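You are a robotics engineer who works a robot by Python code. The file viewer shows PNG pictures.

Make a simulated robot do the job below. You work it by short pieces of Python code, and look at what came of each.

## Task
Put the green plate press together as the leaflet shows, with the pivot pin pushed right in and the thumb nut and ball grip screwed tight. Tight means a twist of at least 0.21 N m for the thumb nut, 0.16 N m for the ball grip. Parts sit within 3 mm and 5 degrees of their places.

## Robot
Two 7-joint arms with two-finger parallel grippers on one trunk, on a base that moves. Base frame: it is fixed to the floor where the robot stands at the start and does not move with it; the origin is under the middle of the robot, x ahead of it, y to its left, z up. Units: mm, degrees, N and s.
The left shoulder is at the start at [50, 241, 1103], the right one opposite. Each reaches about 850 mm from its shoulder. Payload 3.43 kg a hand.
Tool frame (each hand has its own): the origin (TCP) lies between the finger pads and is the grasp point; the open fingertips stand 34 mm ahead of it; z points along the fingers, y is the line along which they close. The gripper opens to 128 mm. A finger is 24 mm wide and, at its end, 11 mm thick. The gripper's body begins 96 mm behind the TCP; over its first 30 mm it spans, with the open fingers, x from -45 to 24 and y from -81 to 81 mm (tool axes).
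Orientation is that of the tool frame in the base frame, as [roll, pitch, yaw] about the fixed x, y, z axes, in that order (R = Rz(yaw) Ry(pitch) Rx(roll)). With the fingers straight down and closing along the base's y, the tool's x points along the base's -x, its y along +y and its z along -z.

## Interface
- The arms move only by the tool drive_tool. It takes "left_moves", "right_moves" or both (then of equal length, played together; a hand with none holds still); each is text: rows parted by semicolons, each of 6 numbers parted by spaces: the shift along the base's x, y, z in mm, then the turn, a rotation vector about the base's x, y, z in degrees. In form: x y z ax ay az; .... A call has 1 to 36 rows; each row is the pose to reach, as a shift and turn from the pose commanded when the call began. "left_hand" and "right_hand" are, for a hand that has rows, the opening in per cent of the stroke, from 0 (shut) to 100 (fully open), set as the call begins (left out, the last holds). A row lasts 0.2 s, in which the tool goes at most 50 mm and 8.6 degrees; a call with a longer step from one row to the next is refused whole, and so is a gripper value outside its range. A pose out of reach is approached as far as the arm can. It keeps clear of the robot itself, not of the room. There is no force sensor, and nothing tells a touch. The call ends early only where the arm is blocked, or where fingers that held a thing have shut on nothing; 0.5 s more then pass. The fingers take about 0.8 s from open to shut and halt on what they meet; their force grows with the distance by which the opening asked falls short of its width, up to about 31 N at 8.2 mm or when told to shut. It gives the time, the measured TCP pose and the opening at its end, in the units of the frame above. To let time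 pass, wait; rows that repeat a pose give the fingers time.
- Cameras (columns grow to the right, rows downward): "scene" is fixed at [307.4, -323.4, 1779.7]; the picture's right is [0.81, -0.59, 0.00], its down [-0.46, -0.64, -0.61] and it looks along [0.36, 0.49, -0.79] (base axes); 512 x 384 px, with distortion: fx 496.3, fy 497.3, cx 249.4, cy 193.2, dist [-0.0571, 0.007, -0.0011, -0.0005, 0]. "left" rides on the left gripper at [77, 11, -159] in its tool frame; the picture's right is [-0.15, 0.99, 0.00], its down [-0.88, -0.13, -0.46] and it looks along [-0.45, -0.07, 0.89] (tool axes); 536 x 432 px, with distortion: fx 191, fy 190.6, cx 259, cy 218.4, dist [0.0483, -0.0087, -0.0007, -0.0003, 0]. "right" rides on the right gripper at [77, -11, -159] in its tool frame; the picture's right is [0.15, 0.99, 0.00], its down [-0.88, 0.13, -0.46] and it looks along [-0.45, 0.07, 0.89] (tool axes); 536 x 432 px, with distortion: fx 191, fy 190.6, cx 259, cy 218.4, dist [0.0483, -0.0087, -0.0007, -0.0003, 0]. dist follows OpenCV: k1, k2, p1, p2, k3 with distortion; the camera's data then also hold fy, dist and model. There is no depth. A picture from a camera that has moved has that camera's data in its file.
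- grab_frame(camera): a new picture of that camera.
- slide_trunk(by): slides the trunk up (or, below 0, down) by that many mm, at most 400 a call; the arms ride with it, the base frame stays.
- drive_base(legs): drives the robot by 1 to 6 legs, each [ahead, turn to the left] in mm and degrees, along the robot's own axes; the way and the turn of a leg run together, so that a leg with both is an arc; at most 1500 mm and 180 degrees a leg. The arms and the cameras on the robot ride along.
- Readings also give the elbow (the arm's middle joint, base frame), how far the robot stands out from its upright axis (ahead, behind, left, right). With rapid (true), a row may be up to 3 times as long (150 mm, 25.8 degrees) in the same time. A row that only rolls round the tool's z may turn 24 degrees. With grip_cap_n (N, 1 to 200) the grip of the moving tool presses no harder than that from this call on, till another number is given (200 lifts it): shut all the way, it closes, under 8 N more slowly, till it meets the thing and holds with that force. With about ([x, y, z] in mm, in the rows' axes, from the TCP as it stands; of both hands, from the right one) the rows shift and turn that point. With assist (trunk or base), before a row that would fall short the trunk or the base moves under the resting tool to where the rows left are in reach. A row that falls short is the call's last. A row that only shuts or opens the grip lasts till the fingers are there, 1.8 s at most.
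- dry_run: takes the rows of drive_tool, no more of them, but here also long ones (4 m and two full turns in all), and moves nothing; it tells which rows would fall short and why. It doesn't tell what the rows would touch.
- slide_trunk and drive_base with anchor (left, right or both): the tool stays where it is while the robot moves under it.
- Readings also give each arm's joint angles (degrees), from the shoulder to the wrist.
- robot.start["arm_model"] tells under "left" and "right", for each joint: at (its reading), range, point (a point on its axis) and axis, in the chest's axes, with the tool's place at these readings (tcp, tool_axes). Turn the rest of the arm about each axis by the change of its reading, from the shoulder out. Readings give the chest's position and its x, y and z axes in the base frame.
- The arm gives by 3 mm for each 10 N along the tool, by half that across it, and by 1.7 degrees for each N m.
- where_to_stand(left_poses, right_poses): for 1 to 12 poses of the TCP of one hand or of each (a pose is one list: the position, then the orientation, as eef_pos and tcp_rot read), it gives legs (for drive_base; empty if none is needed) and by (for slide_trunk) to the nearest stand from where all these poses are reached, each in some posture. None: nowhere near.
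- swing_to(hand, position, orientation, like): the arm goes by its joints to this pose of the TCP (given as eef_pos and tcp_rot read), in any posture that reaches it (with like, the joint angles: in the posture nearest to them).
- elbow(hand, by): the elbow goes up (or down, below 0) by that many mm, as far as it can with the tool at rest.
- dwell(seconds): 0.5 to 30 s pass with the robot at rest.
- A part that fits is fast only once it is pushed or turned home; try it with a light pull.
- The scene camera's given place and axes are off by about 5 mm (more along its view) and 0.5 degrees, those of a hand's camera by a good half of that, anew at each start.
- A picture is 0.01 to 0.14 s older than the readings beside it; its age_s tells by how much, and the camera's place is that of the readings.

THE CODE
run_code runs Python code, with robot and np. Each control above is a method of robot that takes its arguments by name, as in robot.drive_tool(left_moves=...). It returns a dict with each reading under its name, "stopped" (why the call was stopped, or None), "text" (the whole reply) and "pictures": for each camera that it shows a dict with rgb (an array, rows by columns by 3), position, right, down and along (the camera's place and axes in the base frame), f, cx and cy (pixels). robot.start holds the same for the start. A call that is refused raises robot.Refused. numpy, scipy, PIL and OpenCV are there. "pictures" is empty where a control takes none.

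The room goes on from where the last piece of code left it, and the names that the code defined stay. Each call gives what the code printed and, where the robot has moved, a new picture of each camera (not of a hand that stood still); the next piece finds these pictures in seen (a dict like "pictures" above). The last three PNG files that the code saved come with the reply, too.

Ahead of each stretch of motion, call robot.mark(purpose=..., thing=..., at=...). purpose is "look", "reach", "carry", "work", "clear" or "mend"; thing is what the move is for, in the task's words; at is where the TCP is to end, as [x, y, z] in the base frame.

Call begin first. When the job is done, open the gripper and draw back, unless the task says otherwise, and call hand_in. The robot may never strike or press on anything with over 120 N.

Request:
begin()

```text
The code runs in /workdir/runs/start0.
clock: 0.0
left_eef_pos: [366.3, 327.2, 1200.9]
left_tcp_rot: [-180.0, 0.0, -180.0]
left_width: 127.9
left_joint angles: [-9.7, 138.5, 36.5, 87.3, 139.3, -106.6, 25.7]
left_elbow: [105.8, 438.8, 1336.6]
right_eef_pos: [302.1, -41.2, 1226.1]
right_tcp_rot: [179.8, 0.0, 180.0]
right_width: 128.1
right_joint angles: [135.1, 15.3, -76.2, 83.4, -45.1, 115.2, -95.7]
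right_elbow: [259.9, -301.0, 1320.5]
trunk travel left (down, up): [-274.0, 127.0]
robot x, y, heading: [1.6, 1.4, 0.1]
stands out: [412.0, 280.0, 511.0, 370.0]
chest position: [-0.5, 0.2, 1102.6]
chest axes: [[1.0, 0.0, 0.0], [0.0, 1.0, 0.0], [0.0, 0.0, 1.0]]
at 0 s; pictures: scene, right, left
```

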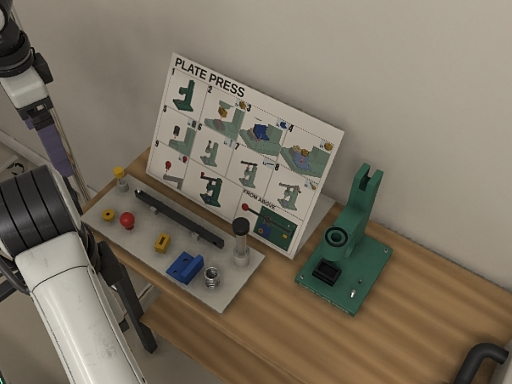

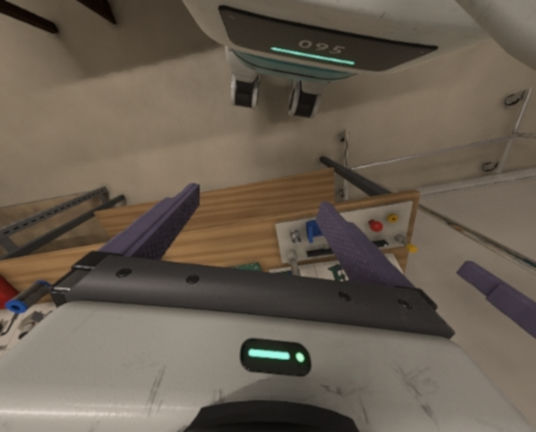

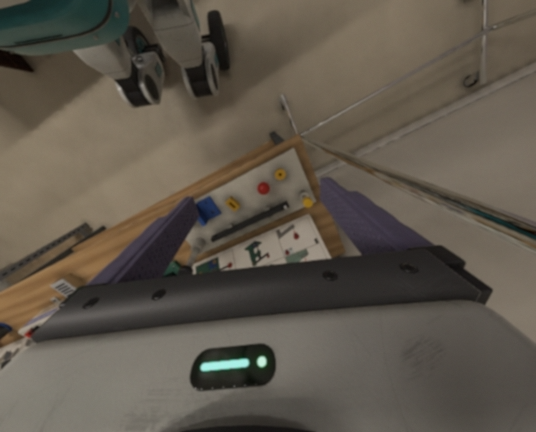

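```python
from PIL import Image
import cv2, os
print(os.getcwd())
print({k:v for k,v in robot.start.items() if k not in('pictures','text')})
P=robot.start['pictures']
for c in P:
    print(c,{k:v for k,v in P[c].items() if k!='rgb'})
ims=[robot.grab_frame(camera='scene') for i in range(12)]
print(ims[0].keys())
arr=np.mean([i['pictures']['scene']['rgb'].astype(float) for i in ims],0)
sc=arr
def crop(a,x0,y0,x1,y1,s,name):
    im=Image.fromarray(np.clip(a,0,255).astype(np.uint8)).crop((x0,y0,x1,y1)).resize((int((x1-x0)*s),int((y1-y0)*s)),Image.BICUBIC); im.save(name)
crop(sc,135,40,355,270,5,'a.png')
crop(sc,70,150,280,320,5,'b.png')
crop(sc,280,150,410,325,6,'c.png')
```

```text
/workdir/runs/start0
{'stopped': None, 'clock': 0.0, 'left_eef_pos': [366.3, 327.2, 1200.9], 'left_tcp_rot': [-180.0, 0.0, -180.0], 'left_width': 127.9, 'left_joint angles': [-9.7, 138.5, 36.5, 87.3, 139.3, -106.6, 25.7], 'left_elbow': [105.8, 438.8, 1336.6], 'right_eef_pos': [302.1, -41.2, 1226.1], 'right_tcp_rot': [179.8, 0.0, 180.0], 'right_width': 128.1, 'right_joint angles': [135.1, 15.3, -76.2, 83.4, -45.1, 115.2, -95.7], 'right_elbow': [259.9, -301.0, 1320.5], 'trunk travel left (down, up)': [-274.0, 127.0], 'robot x, y, heading': [1.6, 1.4, 0.1], 'stands out': [412.0, 280.0, 511.0, 370.0], 'chest position': [-0.5, 0.2, 1102.6], 'chest axes': [[1.0, 0.0, 0.0], [0.0, 1.0, 0.0], [0.0, 0.0, 1.0]], 'arm_model': {'left': {'at': [-9.68, 138.53, 36.52, 87.35, 139.28, -106.64, 25.73], 'range': [[-66.0, 170.0], [-23.0, 147.0], [-147.0, 147.0], [2.0, 144.0], [-164.0, 164.0], [-115.0, 115.0], [-172.0, 172.0]], 'point': [[50.0, 176.7, 0.0], [50.0, 241.1, 0.0], [61.7, 302.7, 68.7], [106.2, 437.5, 234.1], [190.9, 411.3, 276.1], [367.0, 326.7, 334.7], [367.0, 326.7, 279.7]], 'axis': [[0.0, -1.0, 0.0], [0.9858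, 0.0, -0.1682], [-0.126, -0.6622, -0.7387], [0.497, 0.6022, -0.6247], [-0.8634, 0.4148, -0.2871], [-0.433, -0.9014, -0.0002], [-0.0007, 0.0001, 1.0]], 'slides': [False, False, False, False, False, False, False], 'tcp': [367.2, 326.7, 98.7], 'tool_axes': [[-1.0, -0.0013, -0.0007], [-0.0013, 1.0, -0.0001], [0.0007, -0.0001, -1.0]]}, 'right': {'at': [135.05, 15.3, -76.15, 83.43, -45.15, 115.16, -95.68], 'range': [[-66.0, 170.0], [-23.0, 147.0], [-147.0, 147.0], [2.0, 144.0], [-164.0, 164.0], [-115.0, 115.0], [-172.0, 172.0]], 'point': [[50.0, -176.8, 0.0], [50.0, -241.2, 0.0], [113.4, -265.7, 63.5], [261.5, -304.2, 218.6], [283.6, -225.2, 272.3], [301.8, -41.5, 359.2], [301.8, -41.5, 304.2]], 'axis': [[0.0, -1.0, 0.0], [0.7077, 0.0, -0.7065], [0.6814, -0.2638, 0.6827], [-0.7318, -0.2309, 0.6412], [0.0894, 0.9002, 0.4262], [-0.9951, 0.0989, -0.0002], [0.0003, 0.0011, -1.0]], 'slides': [False, False, False, False, False, False, False], 'tcp': [301.9, -41.3, 123.2], 'tool_axes': [[-1.0, 0.0, -0.0003], [0.0, 1.0, 0.0011], [0.0003, 0.0011, -1.0]]}}}
scene {'position': array([ 307.4, -323.4, 1779.7]), 'right': array([ 0.8107, -0.5854,  0.    ]), 'down': array([-0.4638, -0.6422, -0.6103]), 'along': array([ 0.3573,  0.4948, -0.7922]), 'f': 496.3, 'cx': 249.4, 'cy': 193.2, 'fy': 497.3, 'dist': array([-0.0571,  0.007 , -0.0011, -0.0005,  0.    ]), 'model': 'radial', 'age_s': 0.031}
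right {'position': array([ 224.9,  -51.6, 1385.9]), 'right': array([-0.1459,  0.9893,  0.0017]), 'down': array([0.8807, 0.1291, 0.4557]), 'along': array([ 0.4505,  0.0681, -0.8901]), 'f': 191.0, 'cx': 259.0, 'cy': 218.4, 'fy': 190.6, 'dist': array([ 0.0483, -0.0087, -0.0007, -0.0003,  0.    ]), 'model': 'radial', 'age_s': 0.045}
left {'position': array([ 290.5,  338.4, 1362.1]), 'right': array([ 1.454e-01,  9.894e-01, -7.000e-04]), 'down': array([ 0.8807, -0.1291,  0.4558]), 'along': array([ 0.4507, -0.0669, -0.8901]), 'f': 191.0, 'cx': 259.0, 'cy': 218.4, 'fy': 190.6, 'dist': array([ 0.0483, -0.0087, -0.0007, -0.0003,  0.    ]), 'model': 'radial', 'age_s': 0.039}
dict_keys(['stopped', 'text', 'taken', 'pictures'])
at 0 s; pictures: a.png, b.png, c.png
```

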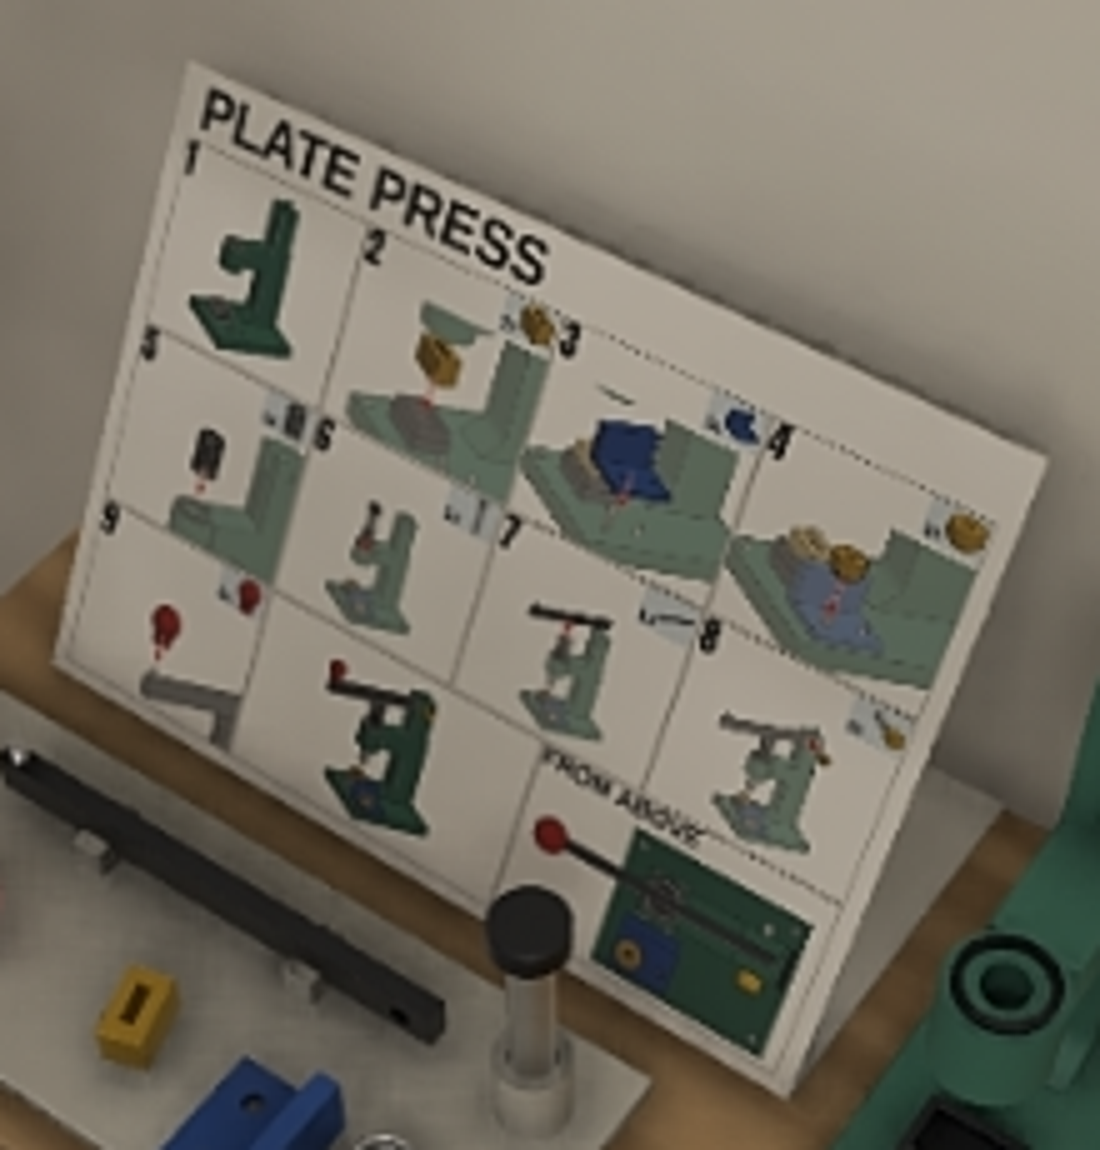

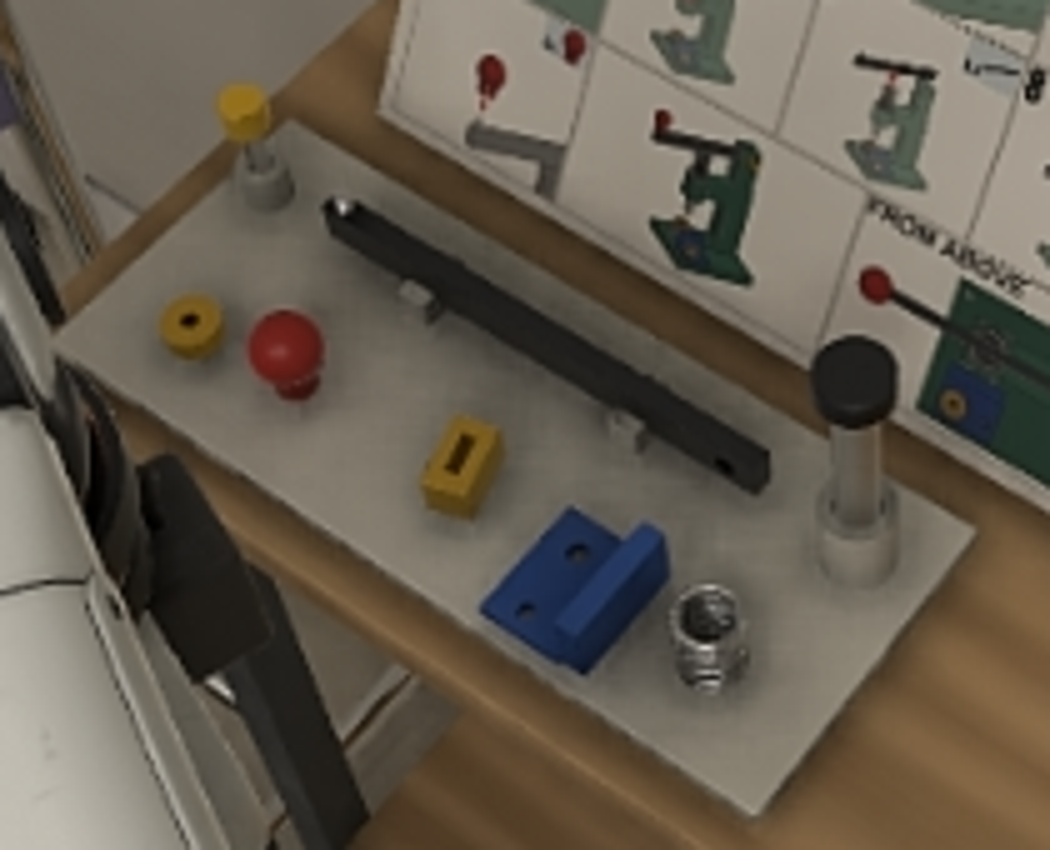

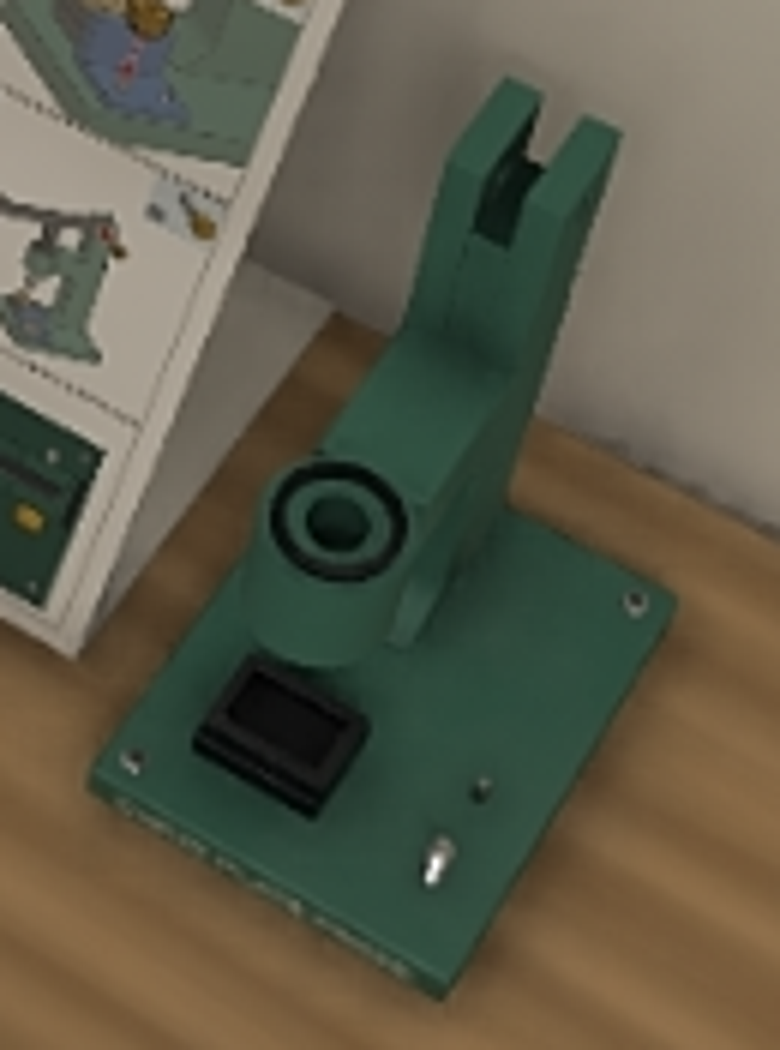

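```python
def grab(c,n=8):
    ims=[robot.grab_frame(camera=c)['pictures'][c] for i in range(n)]
    p=dict(ims[-1]); p['rgb']=np.mean([i['rgb'].astype(float) for i in ims],0); return p
def K(p): return np.array([[p['f'],0,p['cx']],[0,p['fy'],p['cy']],[0,0,1.]])
def Rc(p): return np.array([p['right'],p['down'],p['along']]).T
def ray(p,uv):
    x=cv2.undistortPointsIter(np.array([[uv]],float),K(p),np.array(p['dist'],float),None,None,(cv2.TERM_CRITERIA_COUNT|cv2.TERM_CRITERIA_EPS,100,1e-10))[0,0]
    d=Rc(p)@np.array([x[0],x[1],1]); return np.array(p['position'],float),d/np.linalg.norm(d)
def onz(p,uv,z):
    o,d=ray(p,uv); return o+d*(z-o[2])/d[2]
def proj(p,X):
    X=np.atleast_2d(np.array(X,float)); Xc=(X-p['position'])@Rc(p)
    return cv2.projectPoints(Xc,np.zeros(3),np.zeros(3),K(p),np.array(p['dist'],float))[0][:,0]
def tri(*obs):
    A=np.zeros((3,3));b=np.zeros(3);rs=[]
    for p,uv in obs:
        o,d=ray(p,uv);M=np.eye(3)-np.outer(d,d);A+=M;b+=M@o;rs.append((o,M))
    X=np.linalg.solve(A,b)
    return X.round(1),[round(float(np.linalg.norm(M@(X-o))),1) for o,M in rs]
from PIL import ImageDraw
def view(p,x0,y0,x1,y1,s,name,grid=10,gain=1.0,gamma=1.0,lines=None,pts=None):
    a=p['rgb'] if isinstance(p,dict) else p
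    a=255*np.clip(a.astype(float)*gain/255,0,1)**gamma
    im=Image.fromarray(a.astype(np.uint8)).crop((x0,y0,x1,y1)).resize((int((x1-x0)*s),int((y1-y0)*s)),Image.BICUBIC)
    d=ImageDraw.Draw(im)
    T=lambda u,v:((u-x0+.5)*s,(v-y0+.5)*s)
    if grid:
        for u in range(-(-x0//grid)*grid,x1,grid):
            X=T(u,0)[0]; d.line([X,0,X,8],fill=(255,255,0)); d.text((X+2,8),str(u),fill=(255,255,0))
            for v in range(-(-y0//grid)*grid,y1,grid):
                Y=T(u,v)[1]; d.ellipse([X-1,Y-1,X+1,Y+1],fill=(0,255,255))
        for v in range(-(-y0//grid)*grid,y1,grid):
            Y=T(0,v)[1]; d.line([0,Y,8,Y],fill=(255,255,0)); d.text((10,Y-5),str(v),fill=(255,255,0))
    for L in (lines or []):
        uv=proj(p,L); d.line([T(*q) for q in uv],fill=(255,0,255),width=1)
    for X in (pts or []):
        x,y=T(*proj(p,X)[0]); d.line([x-5,y,x+5,y],fill=(255,0,0)); d.line([x,y-5,x,y+5],fill=(255,0,0))
    im.save(name)
S0=grab('scene',16);L0=grab('left',16);R0=grab('right',16)
src=np.float32([[172.3,51.8],[344.3,131.3],[292.5,259.3],[145,172]])
H=cv2.getPerspectiveTransform(src,np.float32([[0,0],[1400,0],[1400,1100],[0,1100]]))
w=cv2.warpPerspective(np.clip(S0['rgb']*1.4,0,255).astype(np.uint8),H,(1400,1100),flags=cv2.INTER_LANCZOS4)
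Image.fromarray(w).save('a.png')
view(L0,170,130,340,290,6,'b.png',gain=1.4)
view(R0,220,180,430,300,6,'c.png',gain=1.4)
```

```text
at 0 s; pictures: a.png, b.png, c.png
```

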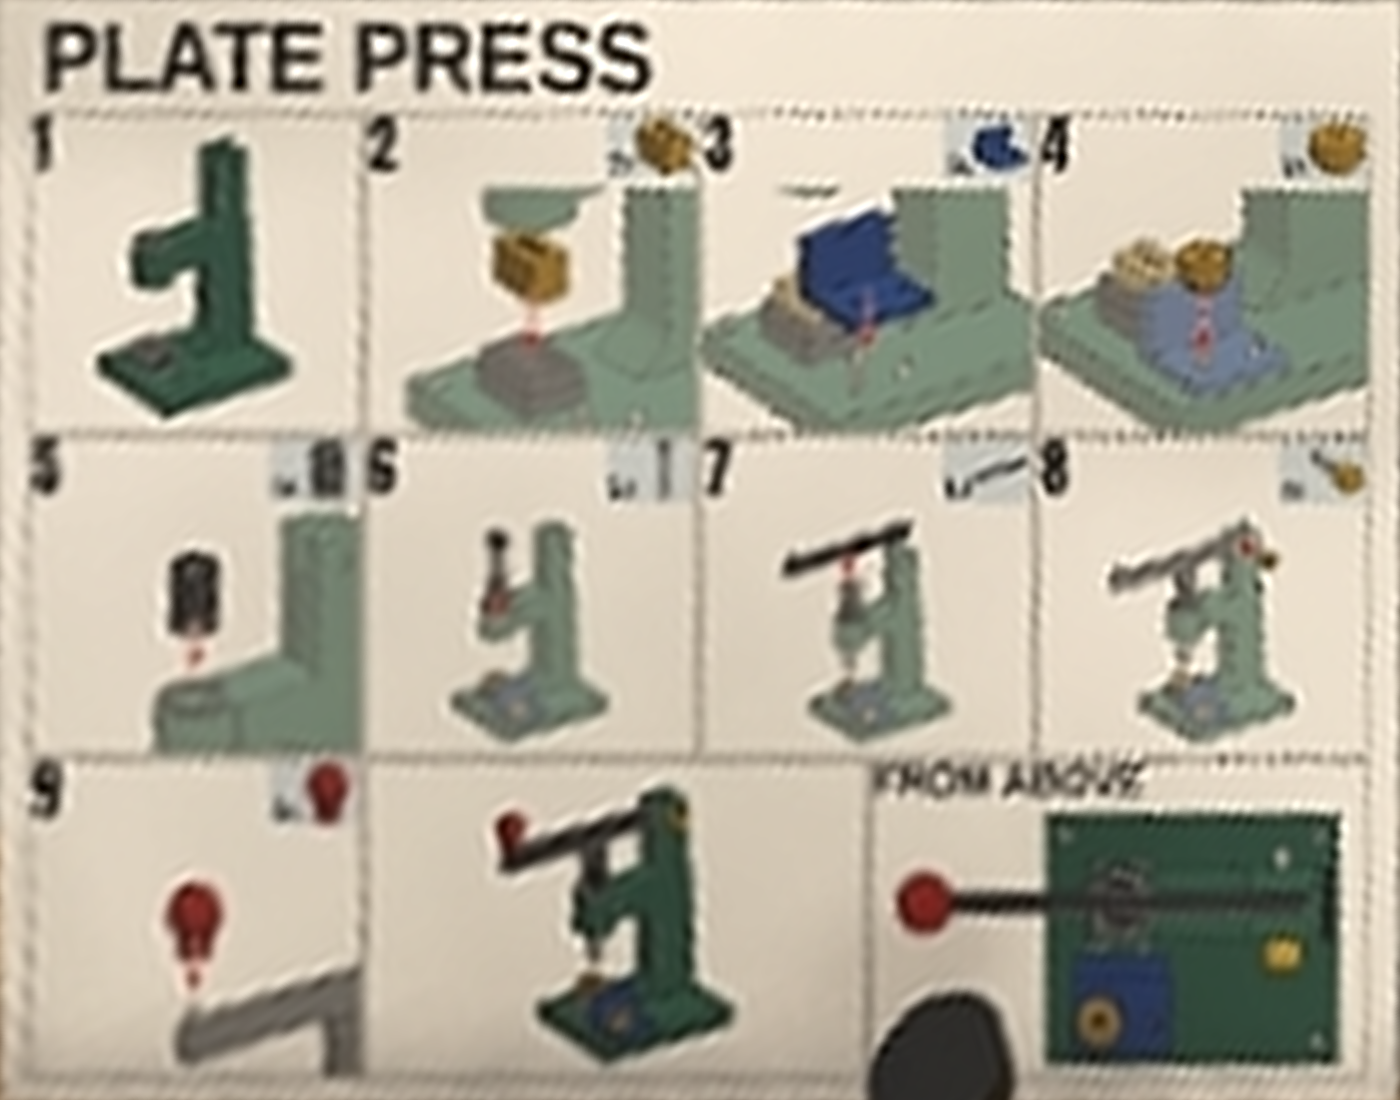

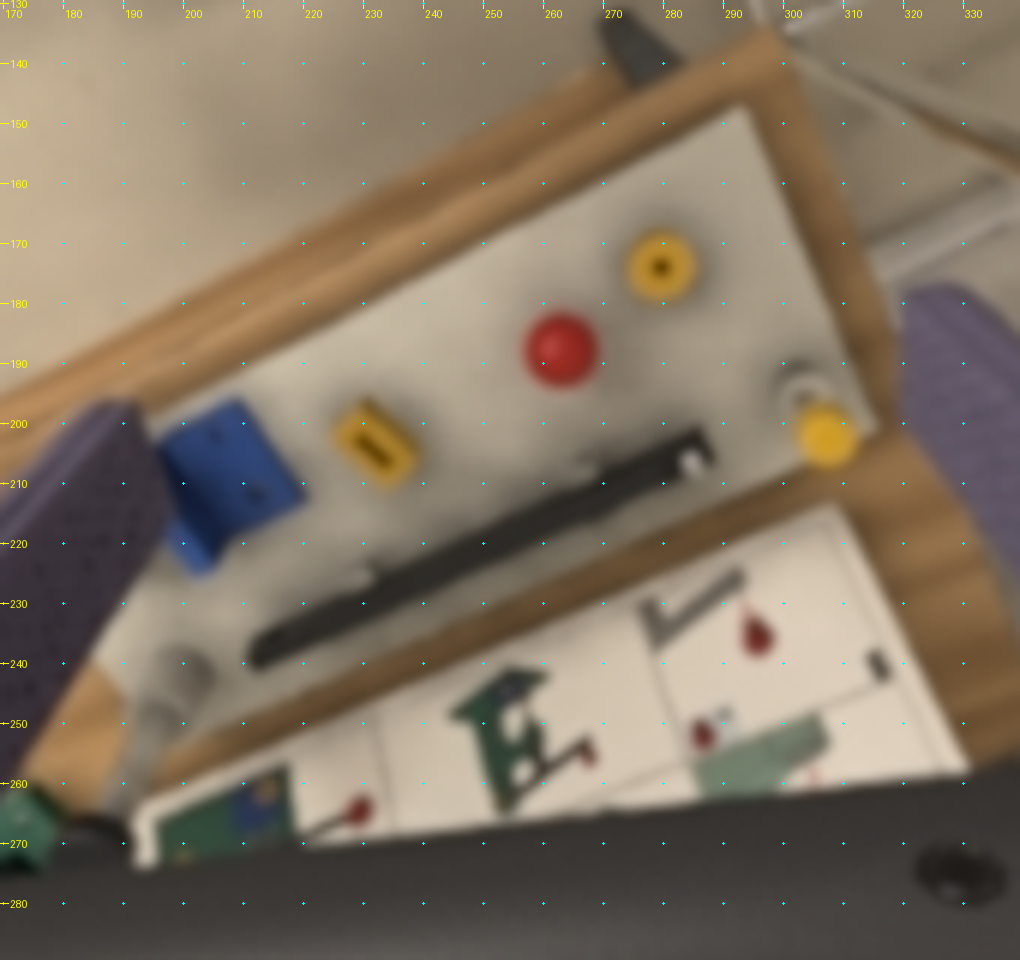

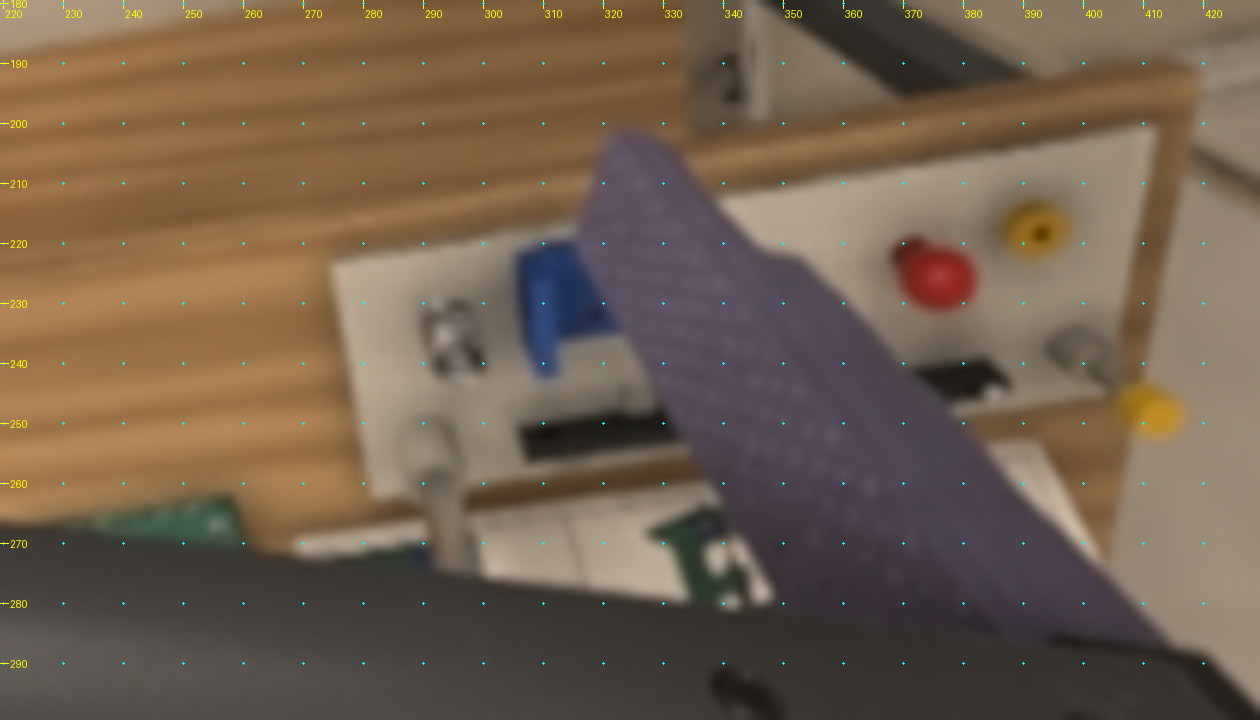

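```python
view(S0,75,155,185,265,10,'a.png',gain=1.5)
view(S0,155,205,275,320,10,'b.png',gain=1.5)
view(S0,285,155,405,325,8,'c.png',gain=1.6,gamma=.8)
```

```text
at 0 s; pictures: a.png, b.png, c.png
```

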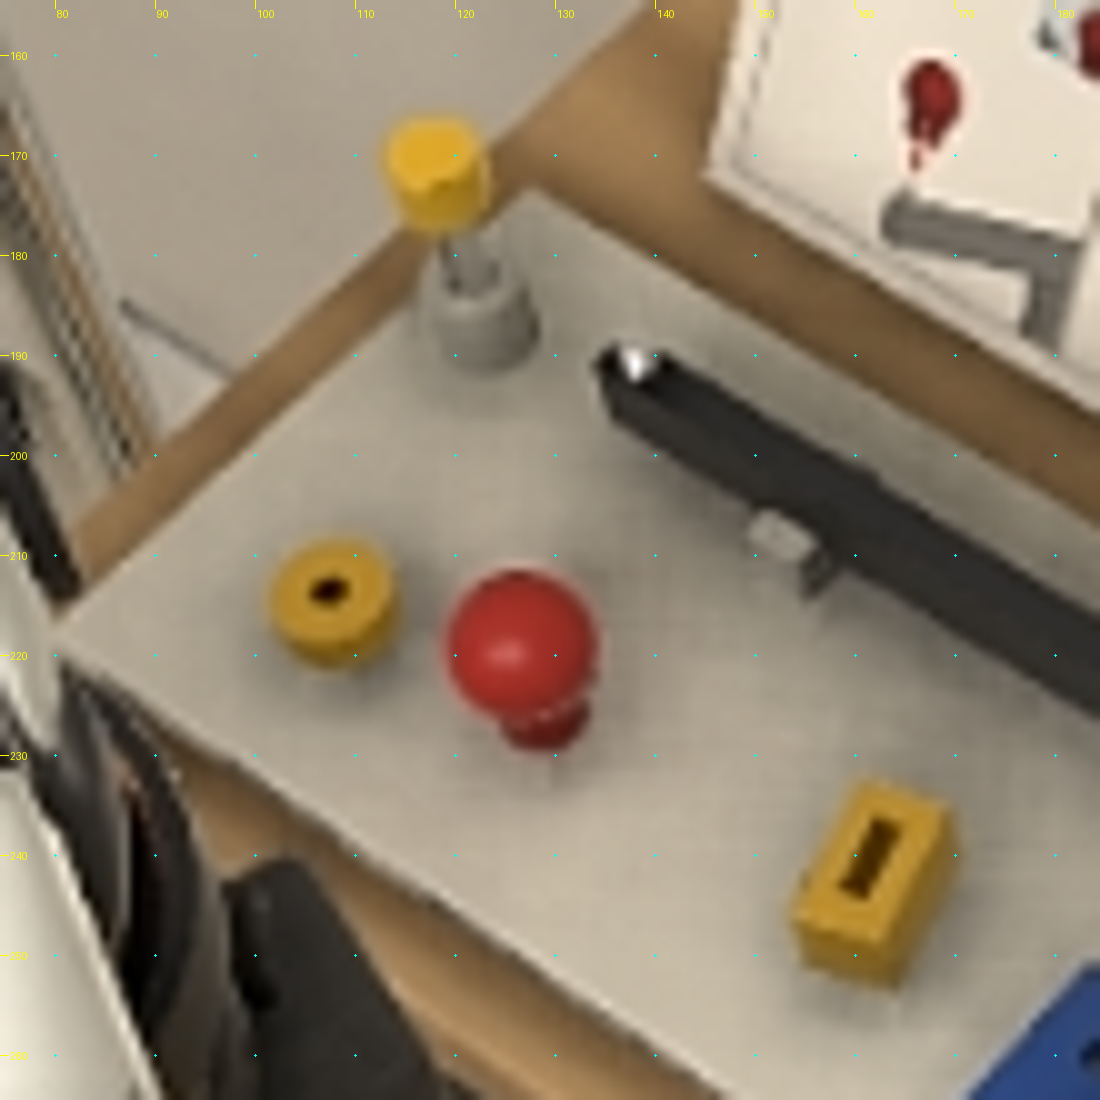

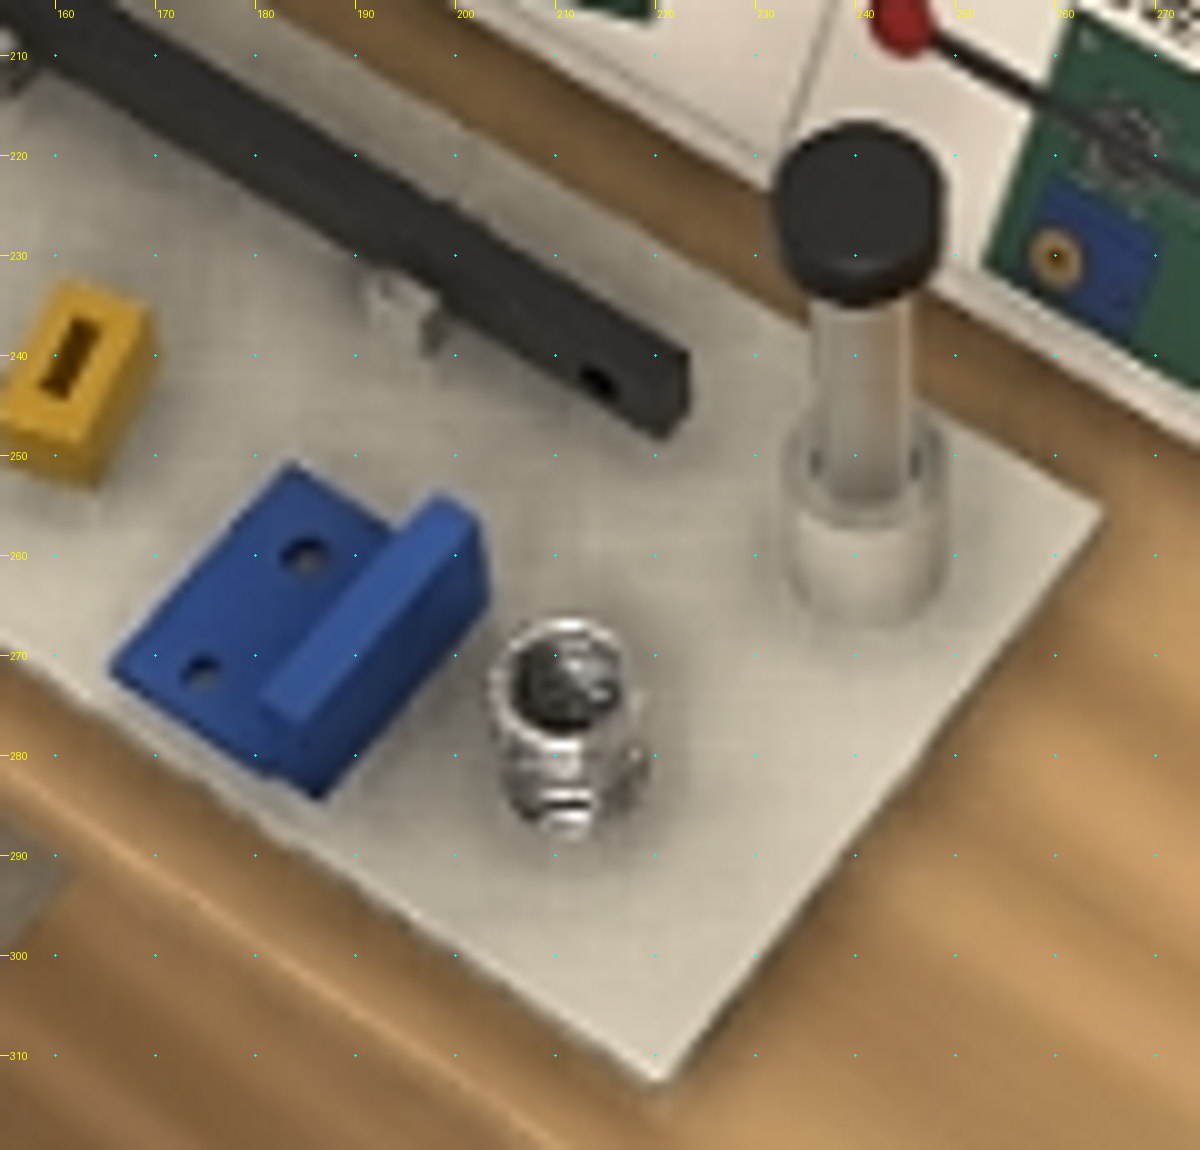

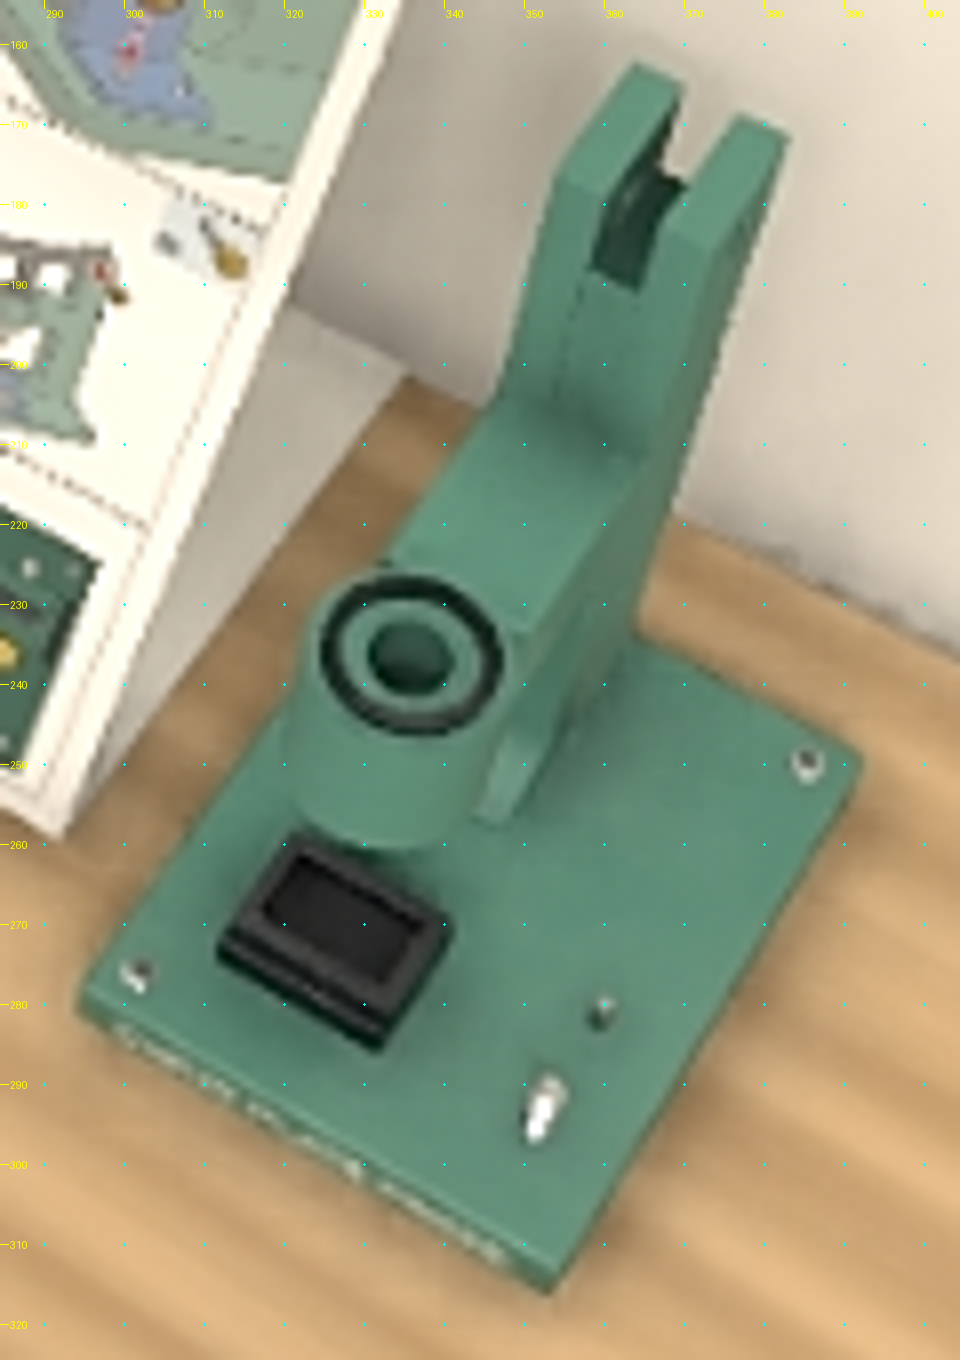

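```python
np.set_printoptions(suppress=True,precision=2,linewidth=160)
print('nut',tri((S0,(107.4,213.5)),(L0,(279.7,173.9)),(R0,(393,218.3))))
print('ball',tri((S0,(126.5,219)),(L0,(263,187.8)),(R0,(376.2,225.7))))
print('pin top',tri((S0,(117.7,170)),(L0,(307.6,202.8)),(R0,(413,248.7))))
print('stud',tri((S0,(137.7,190.3)),(L0,(284.7,206.6)),(R0,(385,244.7))))
print('tray FL',tri((S0,(79.3,218.5)),(L0,(293.5,146.8)),(R0,(412.3,200))))
print('tray BL',tri((S0,(127.5,173)),(L0,(315.8,201))))
print('tray FR',tri((S0,(220.5,313.3)),(R0,(274.5,223.3))))
print('tray BR',tri((S0,(265,255.5)),(R0,(281,262.7))))
print('die',tri((S0,(161.5,240.2)),(L0,(231.7,204.8))))
print('fence hole',tri((S0,(185,259.7)),(L0,(212,211.7))))
print('fence c',tri((S0,(165.3,271)),(L0,(209,196.2))))
print('fence top',tri((S0,(200.3,254.7)),(R0,(310.3,242.5))))
print('base FL',tri((S0,(294.3,279.3)),(R0,(258.5,263))))
print('base FL screw',tri((S0,(301.8,276)),(R0,(255.5,266.8)),(L0,(172,266))))
print('leaflet BL',tri((S0,(145,172.3)),(L0,(308.5,213)),(R0,(392.5,253))))
print('leaflet BR',tri((S0,(292.3,259.3)),(L0,(192,263)),(R0,(268.8,269.3))))
```

```text
nut (array([420.5, 372.2, 883.9]), [2.7, 4.3, 2.4])
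ball (array([446.2, 326.3, 895.2]), [2.7, 4.0, 1.5])
pin top (array([486.4, 429.5, 932.1]), [2.6, 2.9, 1.2])
stud (array([502.8, 376.1, 900.8]), [3.0, 3.1, 1.9])
tray FL (array([364.7, 412.7, 865.3]), [2.5, 4.5, 2.1])
tray BL (array([514.3, 466.4, 865.9]), [3.3, 3.3])
tray FR (array([499. ,  39. , 865.2]), [0.8, 0.8])
tray BR (array([646.8,  89.7, 868.9]), [1.8, 1.8])
die (array([481.3, 237.4, 891.3]), [3.2, 3.2])
fence hole (array([499.7, 175.6, 877.6]), [3.5, 3.5])
fence c (array([454. , 178.5, 874.8]), [2.9, 2.9])
fence top (array([528.1, 152.1, 904.5]), [1.7, 1.7])
base FL (array([664.9,  13.2, 861.6]), [1.0, 1.0])
base FL screw (array([669.2,   1.9, 879.8]), [5.9, 2.1, 4.4])
leaflet BL (array([551.2, 445.7, 863.2]), [2.7, 4.2, 1.9])
leaflet BR (array([688.8,  53.4, 856.6]), [4.9, 6.8, 2.0])
at 0 s; pictures: none, as the robot has not moved
```

```python
zb=873
for n,uv in dict(FL=(294.3,278.8),FR=(354.5,312.8),BR=(392.5,249.3),screwFL=(301.8,276),screwBR=(385.3,249.8),studfoot=(351.3,296),dowel=(359.3,282)).items(): print(n,onz(S0,uv,zb))
print('FRlow',onz(S0,(353,316.2),860))
for n,uv in dict(nest=(327,269.3),a=(312,270),b=(332.5,281.5),c=(341.3,269.7)).items(): print(n,onz(S0,uv,889))
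for z in range(960,1020,10): print('ring',onz(S0,(335.8,236.5),z))
for z in range(1040,1110,10): print('fork',onz(S0,(368.5,174),z))
print('wall',onz(S0,(336,201),860),onz(S0,(404,236),860),onz(S0,(511,291),860))
print('front edge',onz(S0,(155,283),860),onz(S0,(210,320),860))
for z in range(1000,1200,40): print('leaf top',onz(S0,(172.3,51.8),z),onz(S0,(344.3,131.3),z))
print('ram foot',onz(S0,(241.3,260),866)); 
for z in range(960,1020,10): print('ram top',onz(S0,(240.4,223.8),z))
print('spring foot',onz(S0,(212,281.5),866))
for z in range(890,920,5): print('spring top',onz(S0,(210.8,272.7),z))
view(S0,0,0,512,384,2.5,'a.png',grid=50,gain=1.3)
view(R0,0,0,536,432,2.5,'b.png',grid=50,gain=1.3)
view(L0,0,0,536,432,2.5,'c.png',grid=50,gain=1.3)
```

```text
FL [661.76  10.8  873.  ]
FR [ 710.41 -116.58  873.  ]
BR [875.52 -58.18 873.  ]
screwFL [678.24   6.75 873.  ]
screwBR [862.12 -49.93 873.  ]
studfoot [729.87 -86.28 873.  ]
dowel [764.37 -72.92 873.  ]
FRlow [ 708.86 -117.16  860.  ]
nest [722.89 -17.43 889.  ]
a [697.14  -0.7  889.  ]
b [713.58 -44.78 889.  ]
c [745.84 -35.28 889.  ]
ring [751.72   2.86 960.  ]
ring [746.3   -1.12 970.  ]
ring [740.88  -5.1  980.  ]
ring [735.46  -9.08 990.  ]
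ring [ 730.04  -13.06 1000.  ]
ring [ 724.61  -17.04 1010.  ]
fork [ 856.45   41.01 1040.  ]
fork [ 849.03   36.08 1050.  ]
fork [ 841.61   31.16 1060.  ]
fork [ 834.19   26.23 1070.  ]
fork [ 826.76   21.3  1080.  ]
fork [ 819.34   16.38 1090.  ]
fork [ 811.92   11.45 1100.  ]
wall [871.45 115.14 860.  ] [929.1  -45.34 860.  ] [1011.06 -271.95  860.  ]
front edge [427.95 175.81 860.  ] [475.95  42.04 860.  ]
leaf top [ 765.82  647.9  1000.  ] [ 928.78  180.38 1000.  ]
leaf top [ 742.3   598.07 1040.  ] [ 896.91  154.53 1040.  ]
leaf top [ 718.78  548.24 1080.  ] [ 865.03  128.69 1080.  ]
leaf top [ 695.27  498.41 1120.  ] [ 833.15  102.84 1120.  ]
leaf top [ 671.75  448.58 1160.  ] [ 801.27   77.   1160.  ]
ram foot [601.76 113.41 866.  ]
ram top [617.63 136.83 960.  ]
ram top [613.85 131.22 970.  ]
ram top [610.06 125.6  980.  ]
ram top [606.28 119.99 990.  ]
ram top [ 602.49  114.37 1000.  ]
ram top [ 598.71  108.76 1010.  ]
spring foot [523.95 107.33 866.  ]
spring top [527.14 113.97 890.  ]
spring top [525.91 111.51 895.  ]
spring top [524.67 109.06 900.  ]
spring top [523.44 106.6  905.  ]
spring top [522.2  104.14 910.  ]
spring top [520.97 101.68 915.  ]
at 0 s; pictures: a.png, b.png, c.png
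```

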